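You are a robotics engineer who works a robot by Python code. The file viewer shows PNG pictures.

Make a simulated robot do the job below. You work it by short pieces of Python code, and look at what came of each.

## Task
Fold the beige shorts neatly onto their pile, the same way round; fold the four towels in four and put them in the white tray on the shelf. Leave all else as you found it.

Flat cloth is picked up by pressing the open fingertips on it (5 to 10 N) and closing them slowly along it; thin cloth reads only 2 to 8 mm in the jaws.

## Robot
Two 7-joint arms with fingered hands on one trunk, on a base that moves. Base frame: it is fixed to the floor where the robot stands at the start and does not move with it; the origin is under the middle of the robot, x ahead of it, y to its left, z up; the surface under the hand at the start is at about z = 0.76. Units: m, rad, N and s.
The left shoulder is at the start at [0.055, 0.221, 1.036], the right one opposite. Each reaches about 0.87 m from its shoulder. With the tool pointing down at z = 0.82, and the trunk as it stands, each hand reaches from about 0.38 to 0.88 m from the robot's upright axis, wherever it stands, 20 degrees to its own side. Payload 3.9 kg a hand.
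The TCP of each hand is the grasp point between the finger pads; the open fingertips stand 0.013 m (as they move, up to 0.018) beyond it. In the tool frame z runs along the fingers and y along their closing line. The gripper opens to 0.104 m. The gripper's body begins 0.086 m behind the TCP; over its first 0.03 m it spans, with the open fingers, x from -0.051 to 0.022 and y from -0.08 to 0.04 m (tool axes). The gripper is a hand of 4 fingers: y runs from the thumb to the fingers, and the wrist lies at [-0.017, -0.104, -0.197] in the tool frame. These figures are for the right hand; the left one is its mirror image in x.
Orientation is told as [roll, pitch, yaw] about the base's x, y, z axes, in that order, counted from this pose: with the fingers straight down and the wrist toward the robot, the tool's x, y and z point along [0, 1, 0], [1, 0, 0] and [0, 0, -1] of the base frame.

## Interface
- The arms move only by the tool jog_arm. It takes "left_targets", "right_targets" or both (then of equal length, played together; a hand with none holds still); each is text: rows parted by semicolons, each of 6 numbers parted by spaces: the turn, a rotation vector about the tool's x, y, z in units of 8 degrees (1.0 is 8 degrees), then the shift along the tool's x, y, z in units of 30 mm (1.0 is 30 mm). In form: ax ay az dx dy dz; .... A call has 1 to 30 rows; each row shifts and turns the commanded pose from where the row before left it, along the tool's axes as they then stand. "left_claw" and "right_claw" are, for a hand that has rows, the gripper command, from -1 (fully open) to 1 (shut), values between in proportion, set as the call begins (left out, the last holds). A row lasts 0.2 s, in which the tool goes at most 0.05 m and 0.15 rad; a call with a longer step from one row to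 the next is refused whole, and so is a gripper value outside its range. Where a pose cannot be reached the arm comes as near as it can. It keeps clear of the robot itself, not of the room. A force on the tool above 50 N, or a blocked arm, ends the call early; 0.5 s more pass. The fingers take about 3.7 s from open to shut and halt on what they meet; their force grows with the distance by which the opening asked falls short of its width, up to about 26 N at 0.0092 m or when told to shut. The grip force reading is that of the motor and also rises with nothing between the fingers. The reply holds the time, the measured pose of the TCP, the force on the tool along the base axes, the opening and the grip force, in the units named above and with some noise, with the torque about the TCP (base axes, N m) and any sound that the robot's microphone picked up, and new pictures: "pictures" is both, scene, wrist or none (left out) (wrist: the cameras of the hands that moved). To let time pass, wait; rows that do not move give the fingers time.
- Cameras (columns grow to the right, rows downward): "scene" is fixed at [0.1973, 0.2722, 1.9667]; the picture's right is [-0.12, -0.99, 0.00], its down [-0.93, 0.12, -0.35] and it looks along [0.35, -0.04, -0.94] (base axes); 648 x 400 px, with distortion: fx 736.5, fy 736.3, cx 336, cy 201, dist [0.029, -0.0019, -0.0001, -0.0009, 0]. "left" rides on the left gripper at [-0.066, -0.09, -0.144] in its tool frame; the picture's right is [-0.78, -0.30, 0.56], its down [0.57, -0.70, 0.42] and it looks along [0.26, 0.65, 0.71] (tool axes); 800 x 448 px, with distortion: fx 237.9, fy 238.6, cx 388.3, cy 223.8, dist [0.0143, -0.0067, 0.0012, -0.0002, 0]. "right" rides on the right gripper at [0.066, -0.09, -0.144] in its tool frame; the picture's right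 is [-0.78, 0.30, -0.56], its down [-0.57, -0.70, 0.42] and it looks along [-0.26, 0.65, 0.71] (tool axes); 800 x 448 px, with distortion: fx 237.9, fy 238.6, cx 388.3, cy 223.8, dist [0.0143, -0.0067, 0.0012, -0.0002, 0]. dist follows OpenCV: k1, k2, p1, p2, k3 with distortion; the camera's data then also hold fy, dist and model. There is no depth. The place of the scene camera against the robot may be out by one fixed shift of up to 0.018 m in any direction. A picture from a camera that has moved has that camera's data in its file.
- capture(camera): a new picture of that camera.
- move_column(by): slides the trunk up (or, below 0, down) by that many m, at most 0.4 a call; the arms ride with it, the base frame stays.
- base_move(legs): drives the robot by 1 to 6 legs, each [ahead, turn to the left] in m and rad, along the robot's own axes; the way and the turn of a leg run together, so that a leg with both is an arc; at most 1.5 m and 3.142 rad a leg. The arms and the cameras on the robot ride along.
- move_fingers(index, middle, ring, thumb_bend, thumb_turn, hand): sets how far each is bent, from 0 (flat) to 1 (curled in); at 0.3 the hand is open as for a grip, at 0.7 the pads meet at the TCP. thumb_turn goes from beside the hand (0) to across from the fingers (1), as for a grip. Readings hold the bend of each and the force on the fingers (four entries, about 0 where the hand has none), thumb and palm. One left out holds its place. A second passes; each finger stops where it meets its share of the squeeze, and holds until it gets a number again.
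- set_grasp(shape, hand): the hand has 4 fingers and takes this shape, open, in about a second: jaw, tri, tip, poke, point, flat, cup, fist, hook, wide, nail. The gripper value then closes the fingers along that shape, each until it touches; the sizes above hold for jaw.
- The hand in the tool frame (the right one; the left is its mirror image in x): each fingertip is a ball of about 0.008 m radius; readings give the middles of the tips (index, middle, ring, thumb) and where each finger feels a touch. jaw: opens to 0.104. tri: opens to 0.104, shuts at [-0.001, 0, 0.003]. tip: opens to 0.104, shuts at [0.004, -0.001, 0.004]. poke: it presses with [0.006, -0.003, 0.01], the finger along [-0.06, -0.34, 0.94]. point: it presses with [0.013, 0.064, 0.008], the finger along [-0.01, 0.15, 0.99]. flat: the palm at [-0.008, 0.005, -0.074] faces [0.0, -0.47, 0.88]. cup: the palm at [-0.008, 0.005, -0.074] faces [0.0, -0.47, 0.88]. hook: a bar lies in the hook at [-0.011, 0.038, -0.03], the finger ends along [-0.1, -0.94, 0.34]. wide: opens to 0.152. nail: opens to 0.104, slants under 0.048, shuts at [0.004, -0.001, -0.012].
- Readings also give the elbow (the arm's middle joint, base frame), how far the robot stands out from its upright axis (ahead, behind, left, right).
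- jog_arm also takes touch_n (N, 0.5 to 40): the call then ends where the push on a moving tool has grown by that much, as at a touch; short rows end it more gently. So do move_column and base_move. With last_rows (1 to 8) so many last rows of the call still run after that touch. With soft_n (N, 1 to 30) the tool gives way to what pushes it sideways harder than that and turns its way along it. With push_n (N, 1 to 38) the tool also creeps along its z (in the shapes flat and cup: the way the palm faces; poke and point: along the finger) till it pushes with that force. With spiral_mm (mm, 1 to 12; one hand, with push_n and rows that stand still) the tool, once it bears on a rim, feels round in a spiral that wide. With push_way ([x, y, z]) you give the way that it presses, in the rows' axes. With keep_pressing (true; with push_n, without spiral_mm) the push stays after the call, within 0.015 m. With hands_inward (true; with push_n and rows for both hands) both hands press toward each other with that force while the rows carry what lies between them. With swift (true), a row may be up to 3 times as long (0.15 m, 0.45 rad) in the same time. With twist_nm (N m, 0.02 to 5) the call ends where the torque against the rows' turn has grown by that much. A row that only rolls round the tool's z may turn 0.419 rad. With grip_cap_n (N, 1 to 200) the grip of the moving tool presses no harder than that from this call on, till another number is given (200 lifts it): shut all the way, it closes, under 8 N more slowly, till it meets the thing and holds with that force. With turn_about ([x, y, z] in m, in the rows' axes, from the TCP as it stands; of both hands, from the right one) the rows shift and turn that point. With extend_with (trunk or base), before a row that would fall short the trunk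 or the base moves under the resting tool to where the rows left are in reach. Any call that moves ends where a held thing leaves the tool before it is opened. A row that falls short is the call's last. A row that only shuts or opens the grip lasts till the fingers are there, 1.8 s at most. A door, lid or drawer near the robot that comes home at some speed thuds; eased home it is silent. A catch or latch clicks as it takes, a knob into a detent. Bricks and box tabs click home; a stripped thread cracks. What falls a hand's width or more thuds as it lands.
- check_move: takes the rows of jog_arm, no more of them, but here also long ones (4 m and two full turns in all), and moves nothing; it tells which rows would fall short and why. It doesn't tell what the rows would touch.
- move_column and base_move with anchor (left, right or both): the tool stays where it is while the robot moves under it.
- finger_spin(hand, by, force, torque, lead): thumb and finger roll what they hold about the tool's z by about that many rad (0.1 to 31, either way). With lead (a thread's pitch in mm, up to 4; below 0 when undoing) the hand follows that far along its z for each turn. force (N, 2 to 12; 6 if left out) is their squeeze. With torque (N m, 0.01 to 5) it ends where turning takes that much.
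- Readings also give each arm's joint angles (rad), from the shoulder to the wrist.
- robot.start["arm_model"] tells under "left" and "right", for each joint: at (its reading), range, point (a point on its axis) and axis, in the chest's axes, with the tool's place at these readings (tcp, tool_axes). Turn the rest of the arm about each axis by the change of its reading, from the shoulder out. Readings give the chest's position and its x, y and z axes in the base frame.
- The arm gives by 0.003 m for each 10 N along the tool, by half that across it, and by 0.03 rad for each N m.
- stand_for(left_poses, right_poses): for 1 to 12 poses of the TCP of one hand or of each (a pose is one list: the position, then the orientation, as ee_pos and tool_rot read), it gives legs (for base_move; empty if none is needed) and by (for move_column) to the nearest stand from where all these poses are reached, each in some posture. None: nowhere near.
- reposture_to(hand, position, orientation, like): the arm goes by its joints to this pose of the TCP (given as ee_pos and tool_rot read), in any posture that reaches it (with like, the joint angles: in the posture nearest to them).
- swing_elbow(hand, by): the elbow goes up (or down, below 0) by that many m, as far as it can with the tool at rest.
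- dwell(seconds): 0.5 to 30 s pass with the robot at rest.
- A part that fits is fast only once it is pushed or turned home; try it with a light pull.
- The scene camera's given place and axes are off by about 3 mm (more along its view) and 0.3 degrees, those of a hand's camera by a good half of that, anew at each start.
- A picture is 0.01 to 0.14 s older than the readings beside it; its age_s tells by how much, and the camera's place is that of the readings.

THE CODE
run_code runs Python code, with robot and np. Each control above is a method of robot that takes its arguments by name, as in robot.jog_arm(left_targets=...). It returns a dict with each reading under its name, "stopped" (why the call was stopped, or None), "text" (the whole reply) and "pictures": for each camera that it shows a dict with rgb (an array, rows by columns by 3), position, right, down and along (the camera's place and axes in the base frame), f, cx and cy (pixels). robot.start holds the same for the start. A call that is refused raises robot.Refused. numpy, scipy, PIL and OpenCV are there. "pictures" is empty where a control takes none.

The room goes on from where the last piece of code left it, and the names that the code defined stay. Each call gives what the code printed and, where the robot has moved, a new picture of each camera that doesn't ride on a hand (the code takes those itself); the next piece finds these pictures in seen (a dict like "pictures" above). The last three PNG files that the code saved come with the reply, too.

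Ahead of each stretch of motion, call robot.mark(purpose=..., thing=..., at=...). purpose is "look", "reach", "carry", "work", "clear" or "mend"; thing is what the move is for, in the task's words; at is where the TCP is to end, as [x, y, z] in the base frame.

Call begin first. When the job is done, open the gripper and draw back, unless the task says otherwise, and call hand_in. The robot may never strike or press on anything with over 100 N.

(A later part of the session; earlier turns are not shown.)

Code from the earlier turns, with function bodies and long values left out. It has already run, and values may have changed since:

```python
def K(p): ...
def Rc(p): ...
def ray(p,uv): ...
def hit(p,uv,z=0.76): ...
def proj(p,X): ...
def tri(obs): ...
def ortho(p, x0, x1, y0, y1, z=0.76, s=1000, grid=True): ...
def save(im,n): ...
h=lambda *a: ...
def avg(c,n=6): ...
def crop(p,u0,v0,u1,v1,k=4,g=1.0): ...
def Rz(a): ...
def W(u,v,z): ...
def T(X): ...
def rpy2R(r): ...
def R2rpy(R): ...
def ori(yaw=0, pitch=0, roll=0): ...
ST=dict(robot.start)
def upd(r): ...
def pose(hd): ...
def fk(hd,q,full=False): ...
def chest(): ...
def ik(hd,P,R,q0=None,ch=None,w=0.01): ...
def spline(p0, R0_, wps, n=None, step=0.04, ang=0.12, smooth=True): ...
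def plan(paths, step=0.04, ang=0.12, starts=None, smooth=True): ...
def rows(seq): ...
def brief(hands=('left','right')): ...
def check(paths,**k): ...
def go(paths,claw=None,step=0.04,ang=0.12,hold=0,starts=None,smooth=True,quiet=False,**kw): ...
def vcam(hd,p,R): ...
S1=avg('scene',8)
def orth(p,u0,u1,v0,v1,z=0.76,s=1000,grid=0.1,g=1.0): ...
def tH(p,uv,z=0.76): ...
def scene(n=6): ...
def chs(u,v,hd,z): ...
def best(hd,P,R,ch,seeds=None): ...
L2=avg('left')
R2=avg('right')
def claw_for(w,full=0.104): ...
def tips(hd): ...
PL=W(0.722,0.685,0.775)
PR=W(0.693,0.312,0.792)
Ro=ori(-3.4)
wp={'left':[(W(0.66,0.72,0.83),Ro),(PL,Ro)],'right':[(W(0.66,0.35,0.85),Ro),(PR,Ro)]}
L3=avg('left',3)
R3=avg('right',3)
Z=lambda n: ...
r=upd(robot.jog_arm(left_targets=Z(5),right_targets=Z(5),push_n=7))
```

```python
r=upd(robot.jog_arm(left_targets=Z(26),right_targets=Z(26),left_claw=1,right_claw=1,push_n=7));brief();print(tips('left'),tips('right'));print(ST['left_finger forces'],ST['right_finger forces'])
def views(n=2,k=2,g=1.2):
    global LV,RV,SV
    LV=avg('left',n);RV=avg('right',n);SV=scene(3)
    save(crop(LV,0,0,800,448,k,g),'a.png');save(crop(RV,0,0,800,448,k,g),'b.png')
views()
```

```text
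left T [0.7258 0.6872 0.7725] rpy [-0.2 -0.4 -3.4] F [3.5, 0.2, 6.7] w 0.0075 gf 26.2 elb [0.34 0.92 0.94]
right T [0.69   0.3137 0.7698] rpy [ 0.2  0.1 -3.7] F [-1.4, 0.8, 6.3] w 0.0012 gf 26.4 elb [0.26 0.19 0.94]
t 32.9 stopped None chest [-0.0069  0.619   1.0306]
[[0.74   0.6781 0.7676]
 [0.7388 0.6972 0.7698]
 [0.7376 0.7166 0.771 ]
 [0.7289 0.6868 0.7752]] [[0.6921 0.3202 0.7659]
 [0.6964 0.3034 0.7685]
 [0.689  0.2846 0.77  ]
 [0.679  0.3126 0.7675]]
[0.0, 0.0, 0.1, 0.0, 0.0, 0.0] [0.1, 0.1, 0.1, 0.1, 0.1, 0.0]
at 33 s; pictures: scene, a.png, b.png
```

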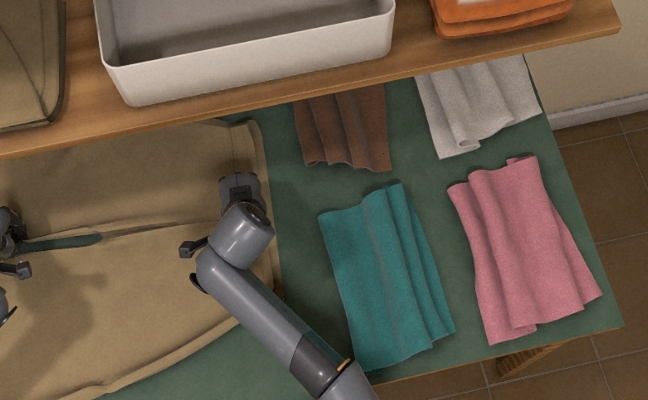

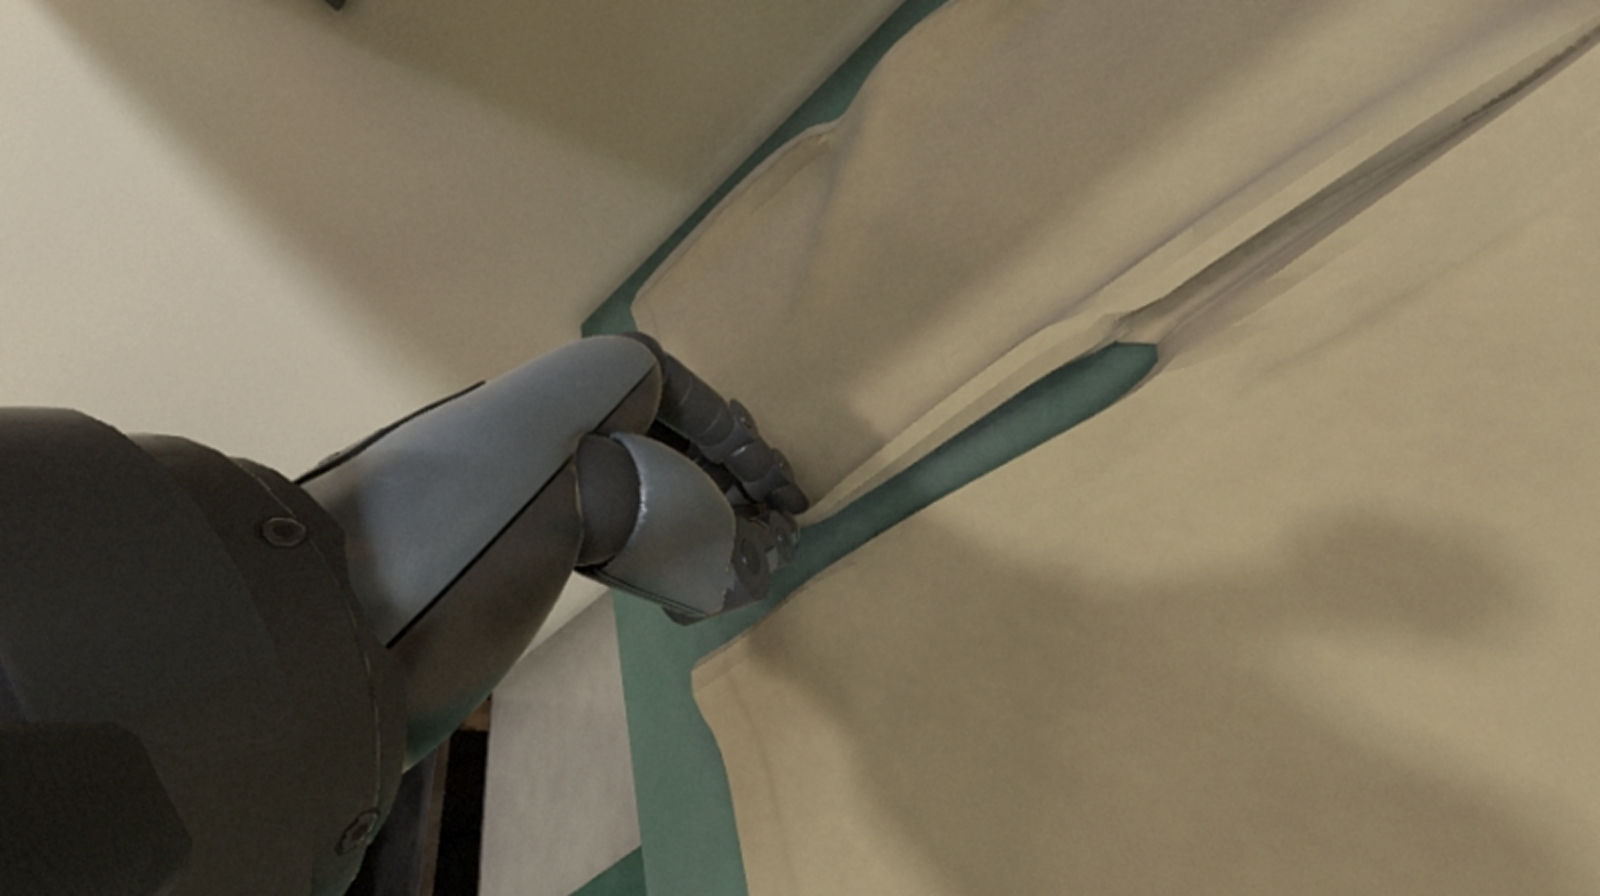

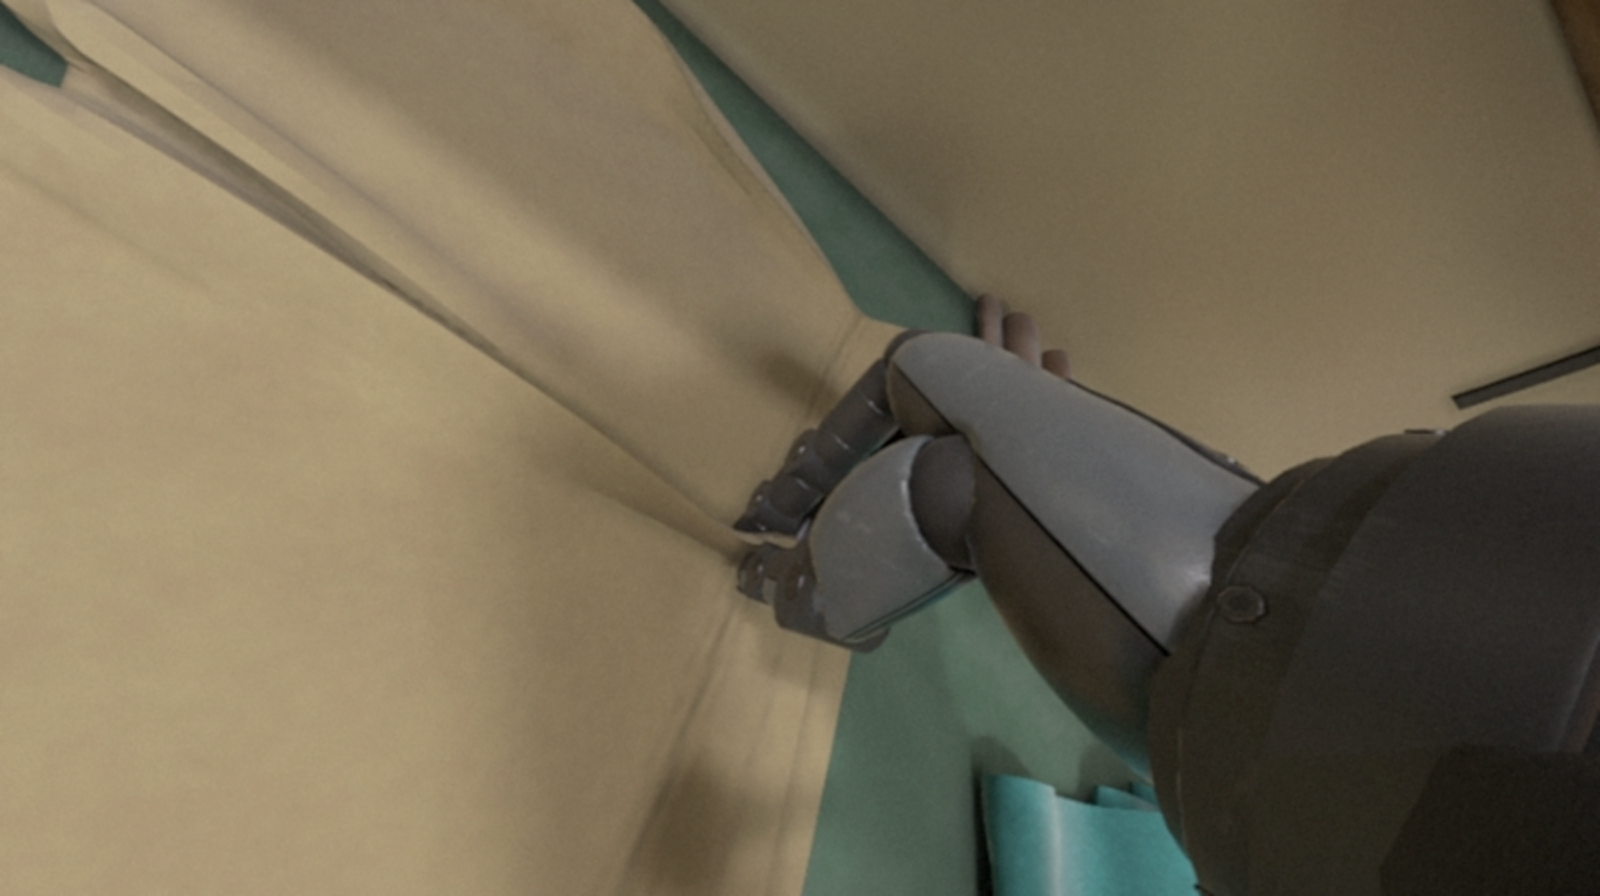

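```python
LV=avg('left',8);RV=avg('right',8);SV=scene(8)
save(np.hstack([crop(LV,320,180,480,340,5,1.5),crop(RV,320,180,480,340,5,1.5)]),'a.png')
save(np.hstack([orth(LV,0.45,1.08,0.35,0.82,0.761,1300,0.05,1.2),orth(RV,0.45,1.08,0.2,0.67,0.761,1300,0.05,1.2)]),'b.png')
save(np.hstack([crop(SV,0,90,310,400,3,1.3),crop(S1,0,90,310,400,3,1.3)]),'c.png')
print(r['text'])
```

```text
time: 32.9
left_ee_pos: [0.6473, 0.7616, 0.7725]
left_tool_rot: [-0.004, -0.007, 0.049]
left_wrist_force: [3.5, 0.2, 6.7]
left_mean force: [2.06, -0.19, 7.48]
left_wrist_torque: [-0.04, -0.21, 0.0]
left_gripper_width: 0.0075
left_gripper_force: 26.2
left_shape: wide
left_bend: [0.64, 0.69, 0.68, 0.74, 1.0]
left_finger forces: [0.0, 0.0, 0.1, 0.0, 0.0, 0.0]
left_fingertips: [[-0.0083, 0.0147, 0.005], [0.0107, 0.0124, 0.0027], [0.03, 0.0101, 0.0015], [-0.0003, 0.0032, -0.0027]]
left_joint angles: [1.096, 0.515, -1.004, 1.288, 0.679, -1.159, 0.904]
left_elbow: [0.2381, 0.9479, 0.9401]
right_ee_pos: [0.6521, 0.3864, 0.7698]
right_tool_rot: [0.003, 0.002, 0.043]
right_wrist_force: [-1.4, 0.8, 6.3]
right_mean force: [-1.79, 1.33, 7.23]
right_wrist_torque: [-0.02, 0.04, -0.02]
right_gripper_width: 0.0012
right_gripper_force: 26.4
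right_shape: jaw
right_bend: [0.7, 0.71, 0.72, 0.66, 1.0]
right_finger forces: [0.1, 0.1, 0.1, 0.1, 0.1, 0.0]
right_fingertips: [[0.0066, 0.0017, 0.0039], [-0.0099, 0.007, 0.0013], [-0.0291, 0.0009, -0.0003], [-0.0018, -0.0109, 0.0023]]
right_joint angles: [0.712, 1.021, -0.688, 1.592, 0.806, -1.11, 0.733]
right_elbow: [0.2339, 0.214, 0.9359]
left joints allow a turn about the tool's z of: [1.222, -1.047]
right joints allow a turn about the tool's z of: [1.92, -1.396]
trunk travel left (down, up): [-0.483, 0.457]
robot x, y, heading: [-0.0691, 0.6143, 0.131]
stands out: [0.79, 0.24, 0.37, 0.51]
chest position: [-0.0737, 0.6146, 1.0306]
chest axes: [[0.9914, 0.131, 0.0015], [-0.131, 0.9914, -0.0004], [-0.0015, 0.0002, 1.0]]
at 33 s; pictures: a.png, b.png, c.png
```

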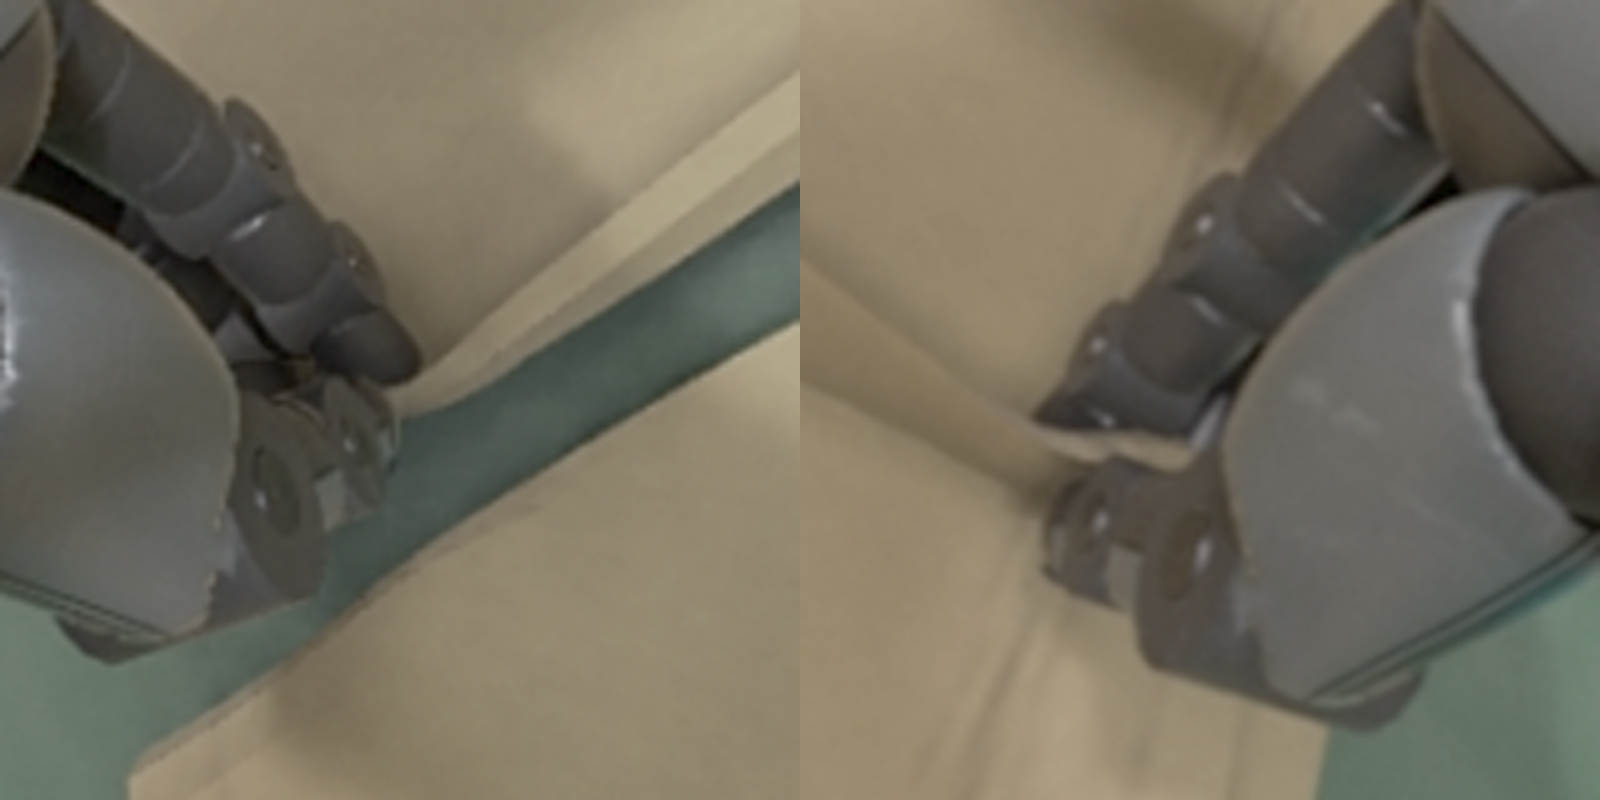

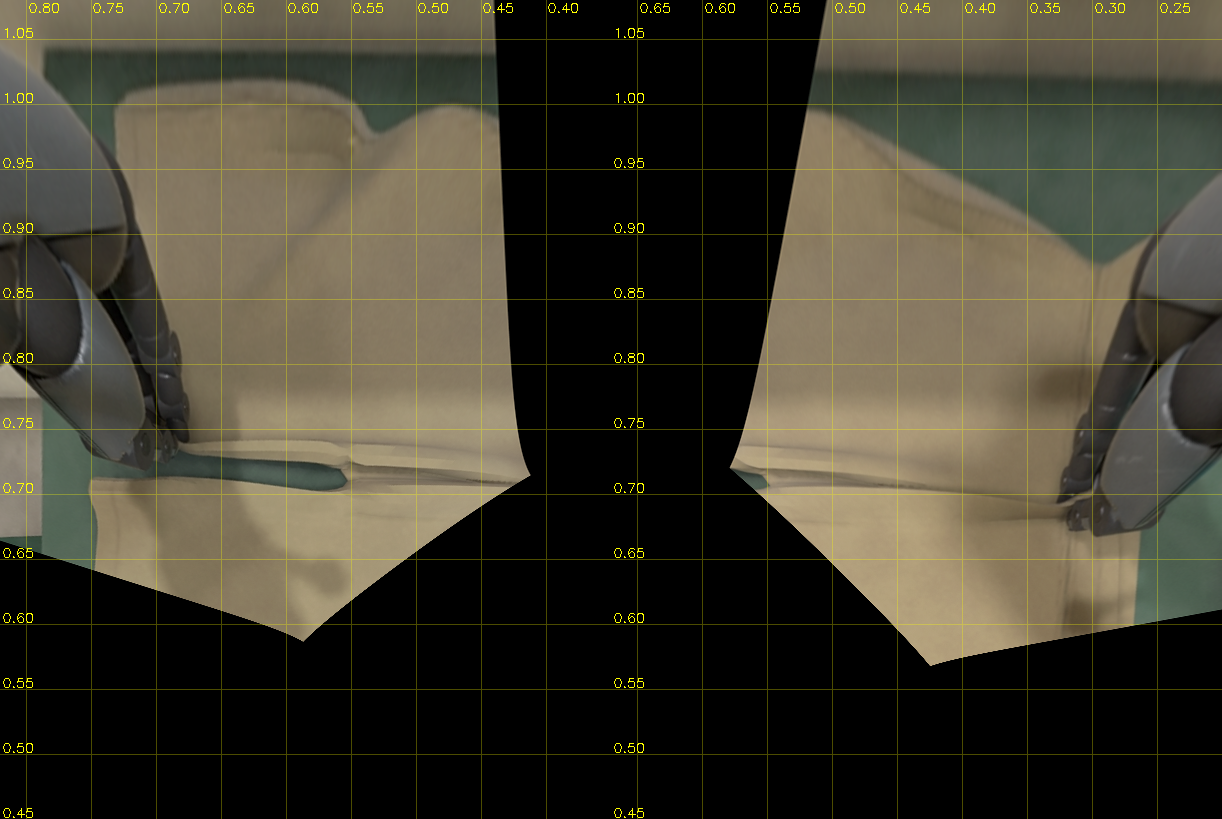

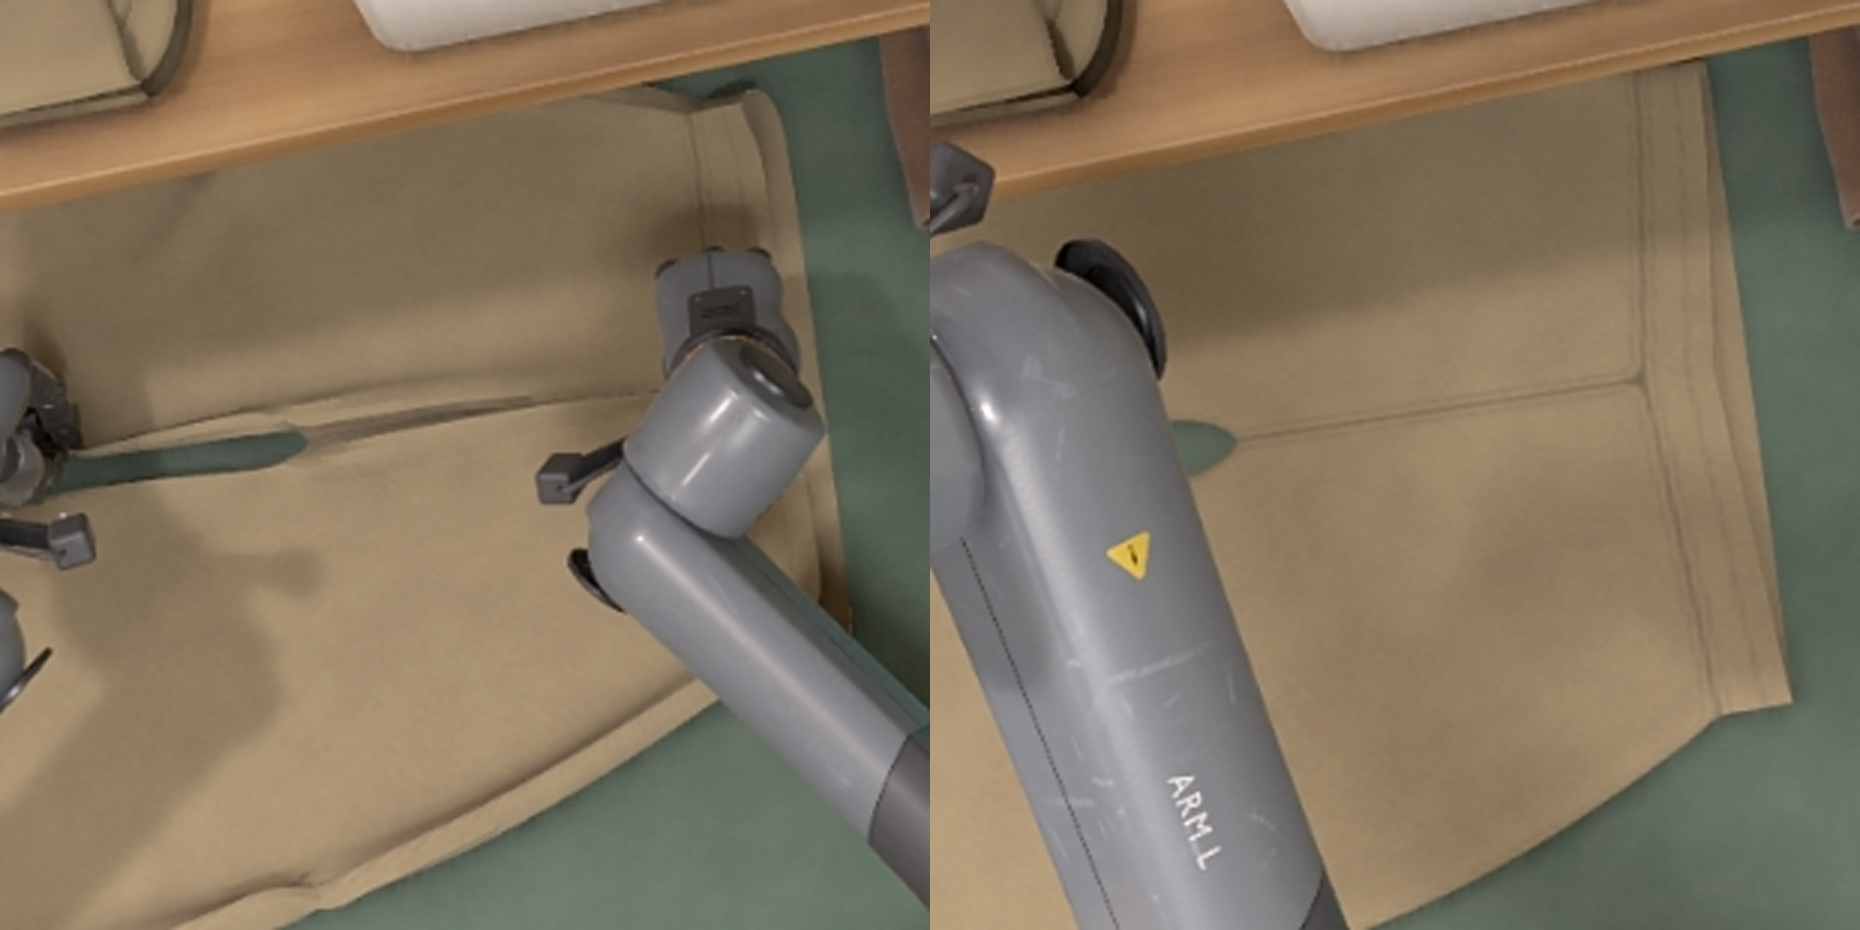

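```python
robot.mark(purpose='mend',thing='beige shorts',at=ST['right_ee_pos'])
r=upd(robot.jog_arm(left_targets=Z(18),right_targets=Z(18),left_claw=claw_for(0.12,0.152),right_claw=claw_for(0.09),push_n=5));brief();print(tips('left'),tips('right'))
views()
save(crop(SV,0,90,310,400,3,1.3),'c.png')
```

```text
left T [0.725  0.6874 0.7672] rpy [ 0.  -0.6 -3.4] F [-0.4, 0.1, 5.1] w 0.1148 gf 0.4 elb [0.34 0.92 0.94]
right T [0.6912 0.3132 0.7709] rpy [ 0.2 -0.2 -3.7] F [1.5, 1.0, 5.8] w 0.0574 gf 0.9 elb [0.26 0.19 0.94]
t 37.3 stopped None chest [-0.0067  0.619   1.0306]
[[0.7869 0.6708 0.7681]
 [0.7907 0.6951 0.7682]
 [0.786  0.7189 0.7673]
 [0.6602 0.6914 0.7678]] [[0.7239 0.3213 0.7669]
 [0.7266 0.2995 0.7669]
 [0.7179 0.279  0.7715]
 [0.6516 0.3151 0.7682]]
at 37 s; pictures: scene, a.png, b.png, c.png
```

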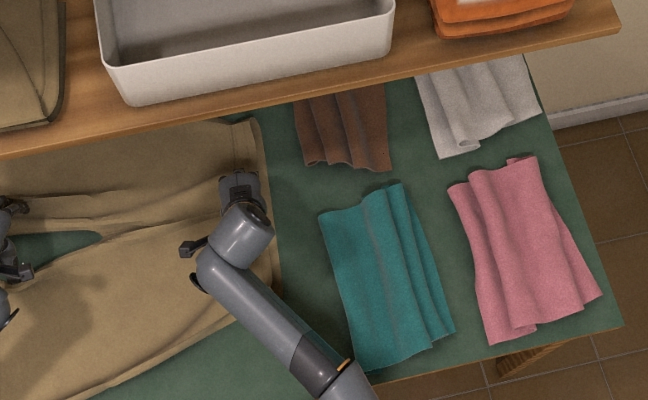

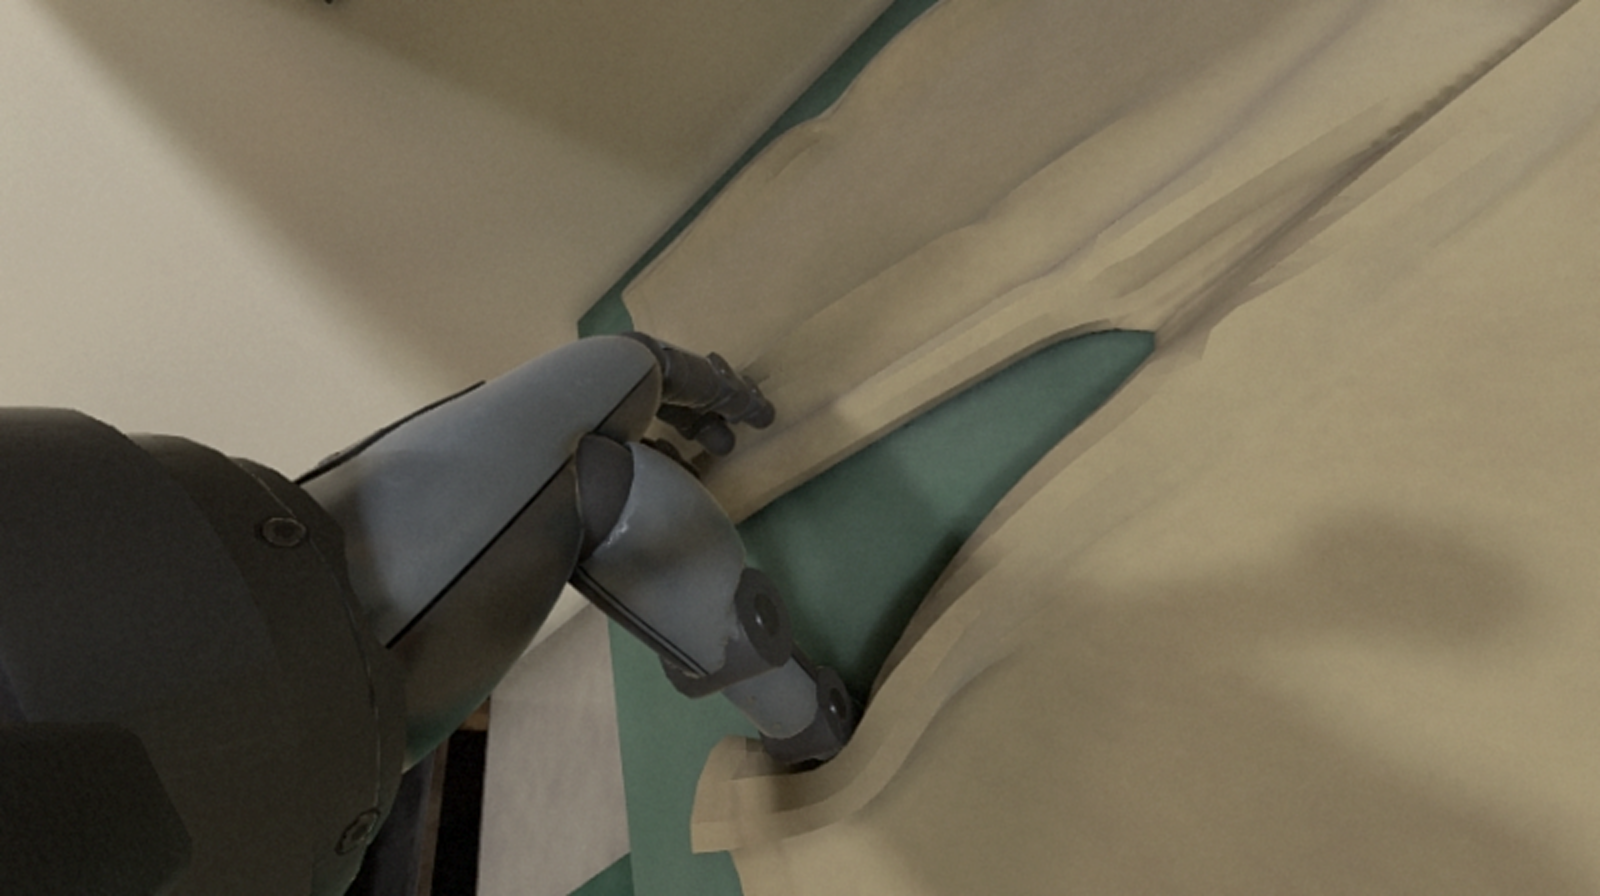

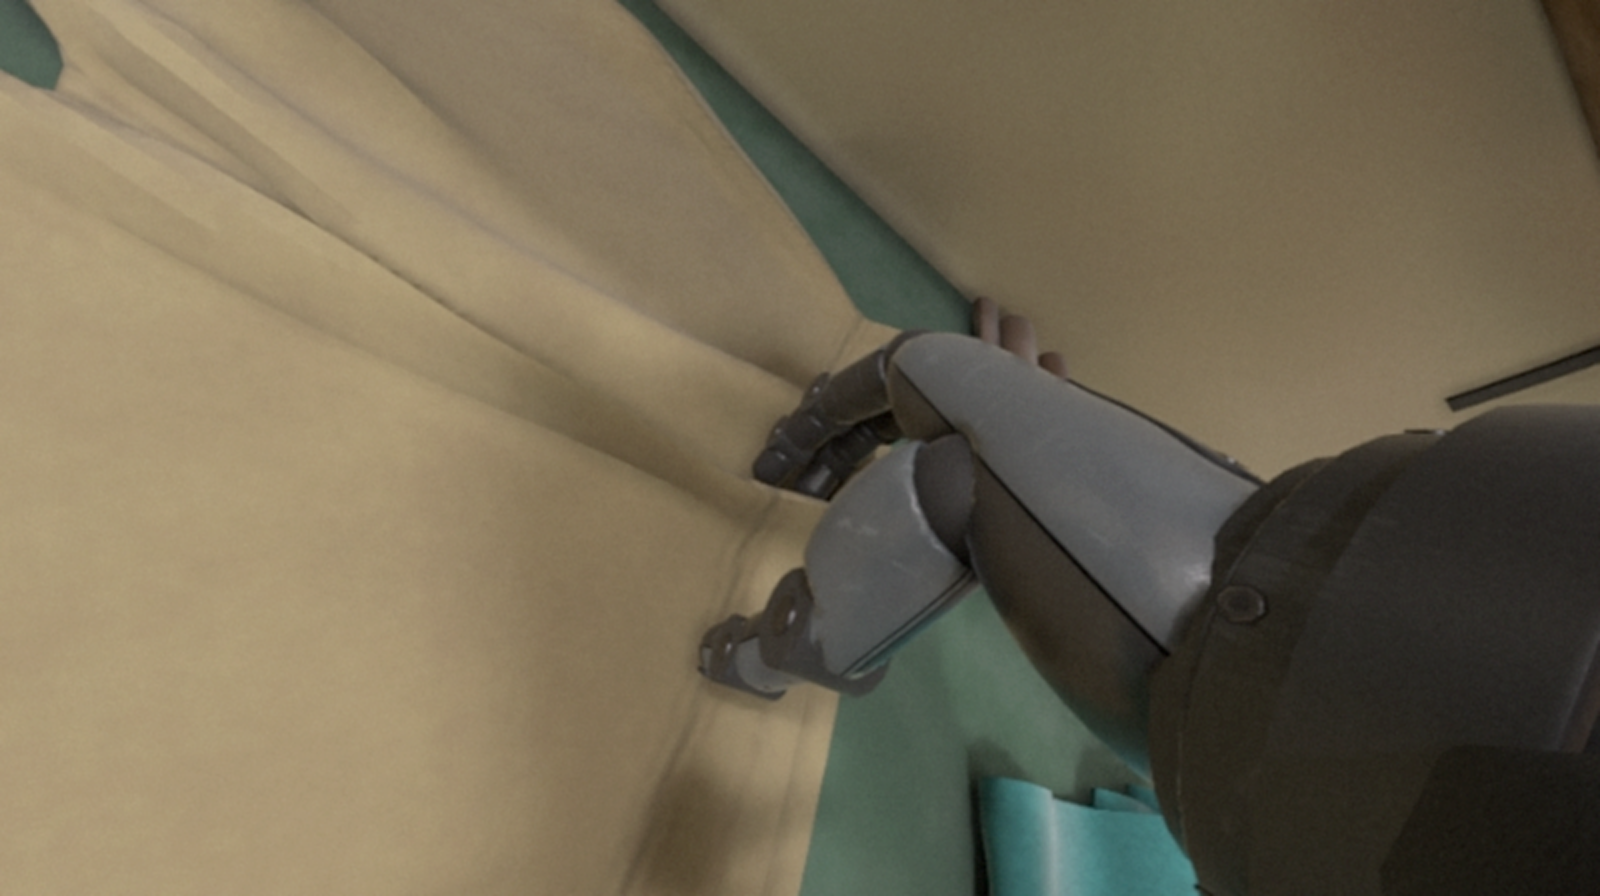

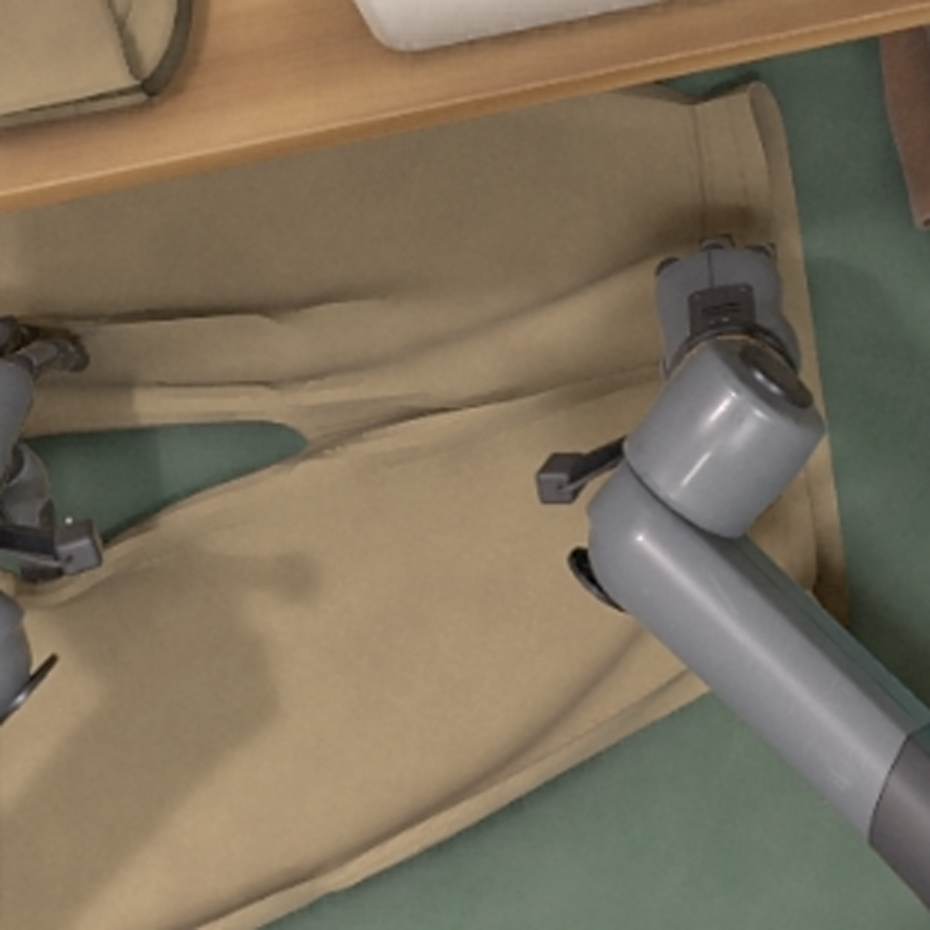

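```python
robot.mark(purpose='clear',thing='beige shorts',at=W(0.70,0.70,0.86).tolist())
r=go({'left':[(W(0.735,0.687,0.775),Ro),(W(0.775,0.685,0.779),Ro),(W(0.77,0.69,0.815),Ro),(W(0.68,0.70,0.85),Ro)],
      'right':[(W(0.691,0.313,0.785),Ro),(W(0.688,0.313,0.81),Ro),(W(0.675,0.31,0.835),Ro),(W(0.63,0.30,0.86),Ro)]},step=0.02)
views()
save(crop(SV,0,90,310,400,3,1.3),'c.png')
```

```text
left T [0.6811 0.7005 0.8463] rpy [-0.4  0.4 -3.4] F [-0.1, -0.1, -0.4] w 0.1212 gf 0.0 elb [0.33 0.96 0.96]
right T [0.6298 0.2993 0.8573] rpy [-0.2  0.3 -3.2] F [-0.1, 0.3, 0.1] w 0.0916 gf 0.1 elb [0.21 0.15 0.97]
t 39.8 stopped None chest [-0.0054  0.6187  1.0304]
at 40 s; pictures: scene, a.png, b.png, c.png
```

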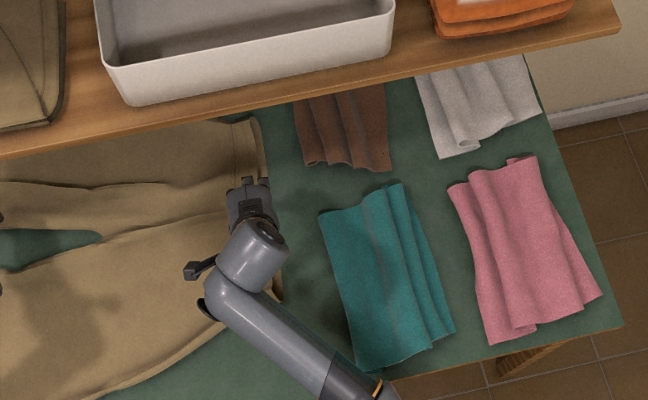

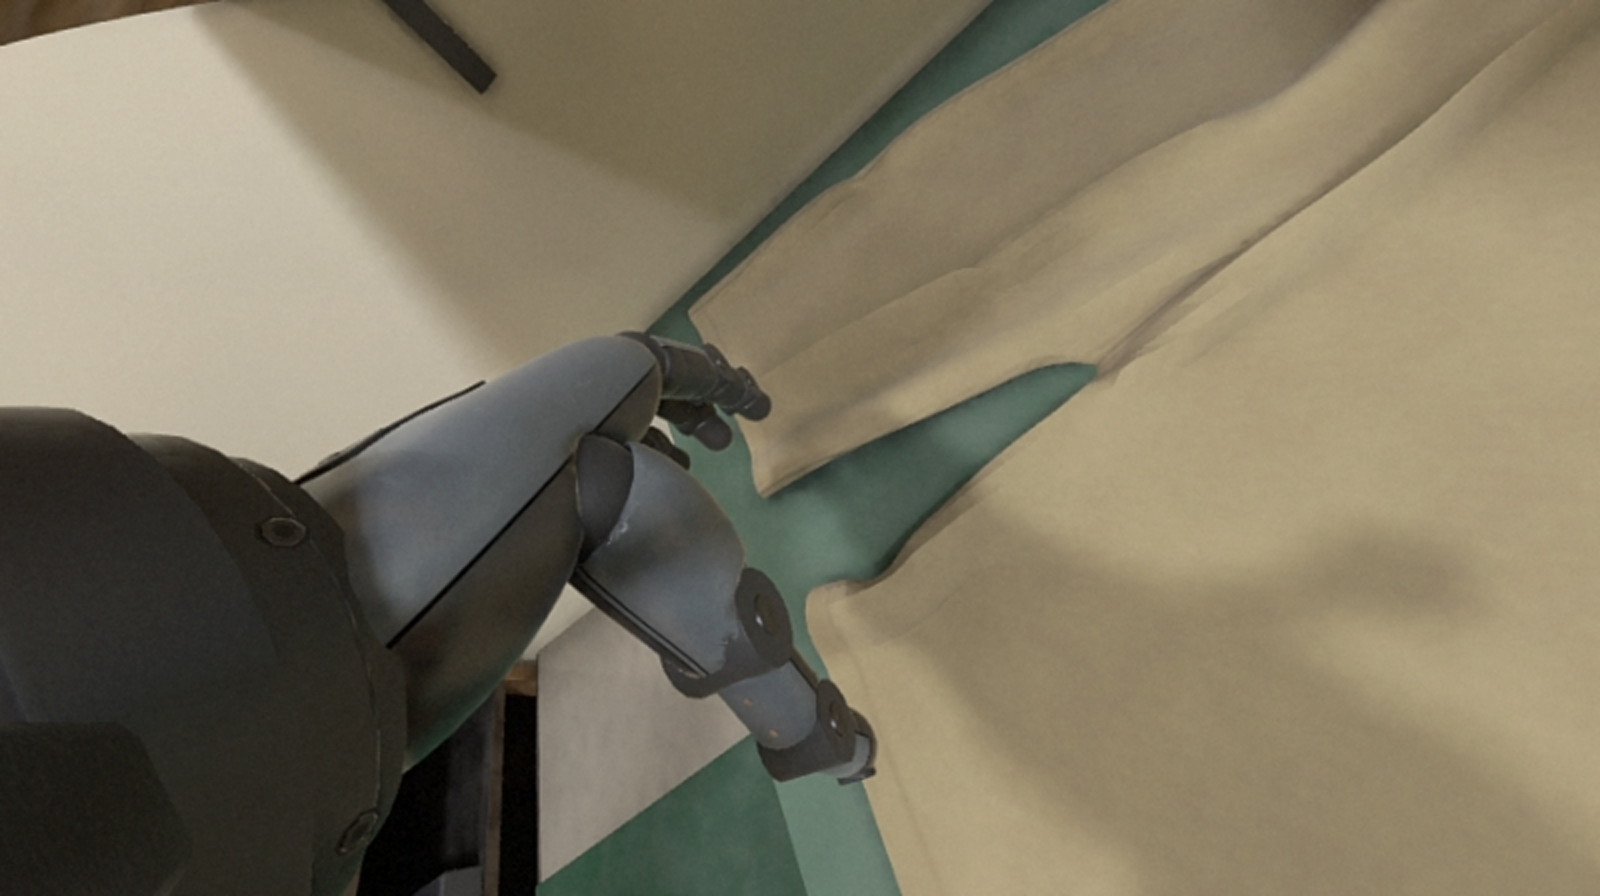

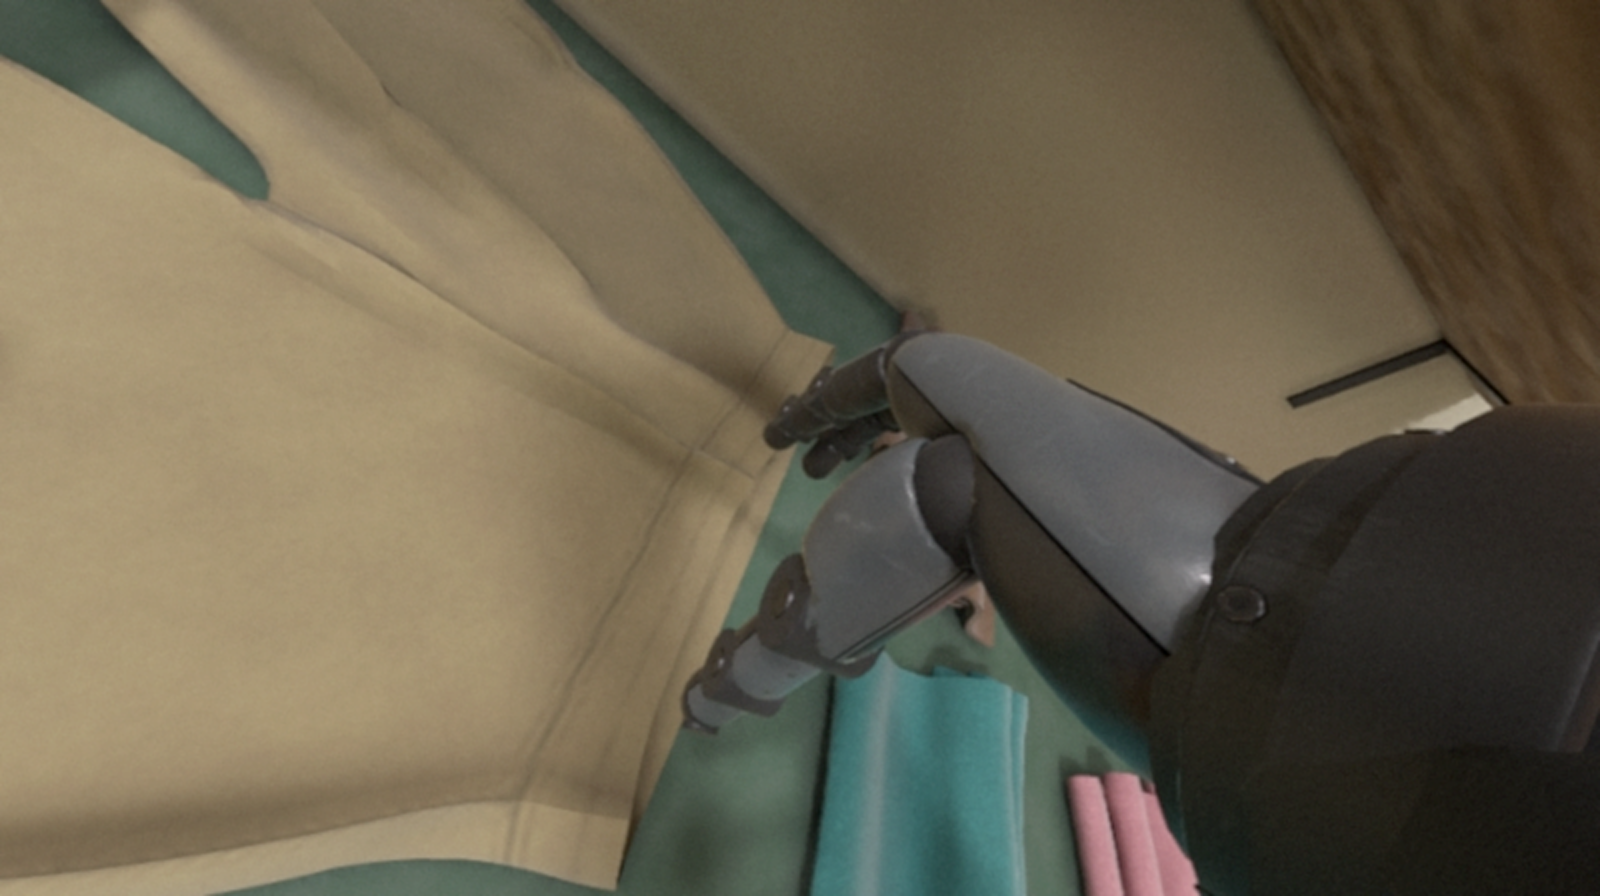

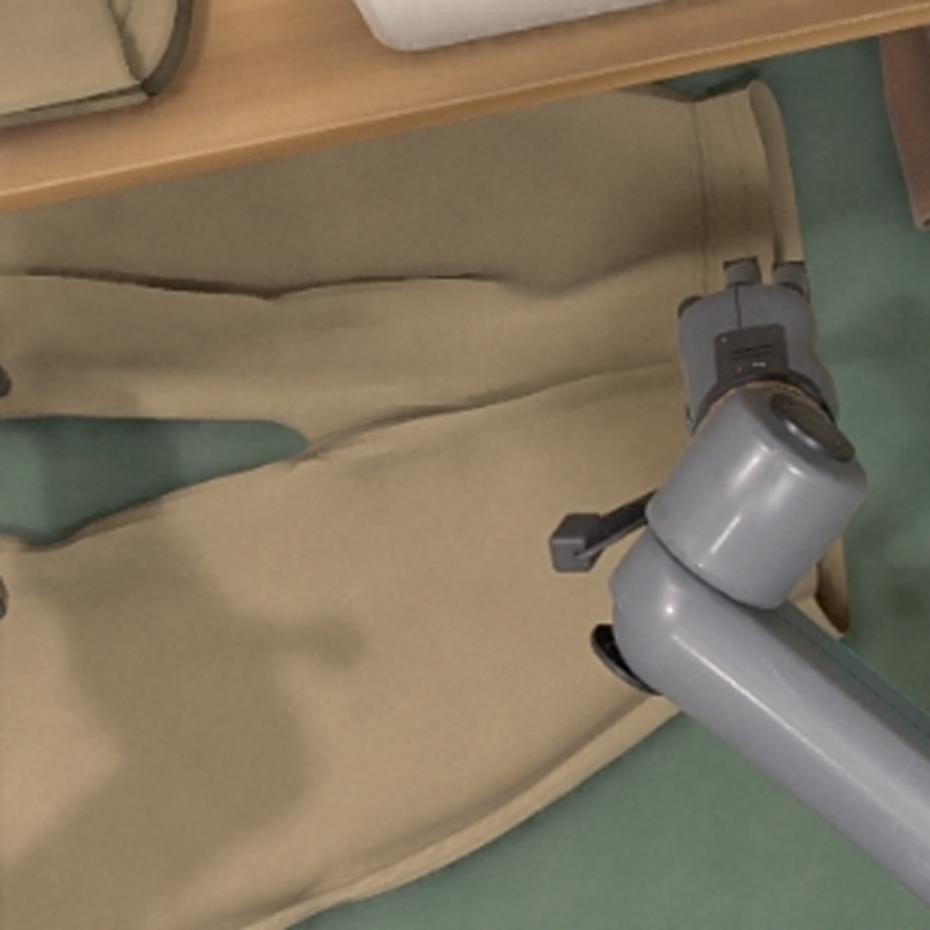

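```python
robot.mark(purpose='mend',thing='beige shorts',at=W(0.44,0.71,0.80).tolist())
r=upd(robot.set_grasp(shape='jaw',hand='left'))
wp={'left':[(W(0.445,0.71,0.815),ori(0))],'right':[(W(0.53,0.325,0.815),ori(0))]}
r=check(wp)
r=go(wp,claw={'left':claw_for(0.055),'right':claw_for(0.055)})
views(4)
save(np.hstack([orth(LV,0.3,0.75,0.45,0.85,0.765,1800,0.05,1.2),orth(RV,0.3,0.75,0.2,0.6,0.765,1800,0.05,1.2)]),'c.png')
```

```text
6 rows: every row is in reach
left fingertips at the last pose, as now bent (base frame): [[0.424, 0.749, 0.813], [0.424, 0.772, 0.813], [0.421, 0.796, 0.816], [0.305, 0.749, 0.815]]
right fingertips at the last pose, as now bent (base frame): [[0.542, 0.398, 0.811], [0.545, 0.375, 0.811], [0.548, 0.352, 0.814], [0.439, 0.374, 0.812]]
left T [0.445  0.7105 0.8159] rpy [ 0.4  0.2 -0.4] F [0.1, 0.3, -0.4] w 0.0545 gf 0.0 elb [0.24 1.05 0.91]
right T [0.5304 0.3247 0.8147] rpy [ 0.  0. -0.] F [-0.2, -0.1, 0.0] w 0.0548 gf 0.1 elb [0.13 0.11 1.  ]
t 42.5 stopped None chest [-0.005   0.6188  1.0313]
at 42 s; pictures: scene, a.png, b.png, c.png
```

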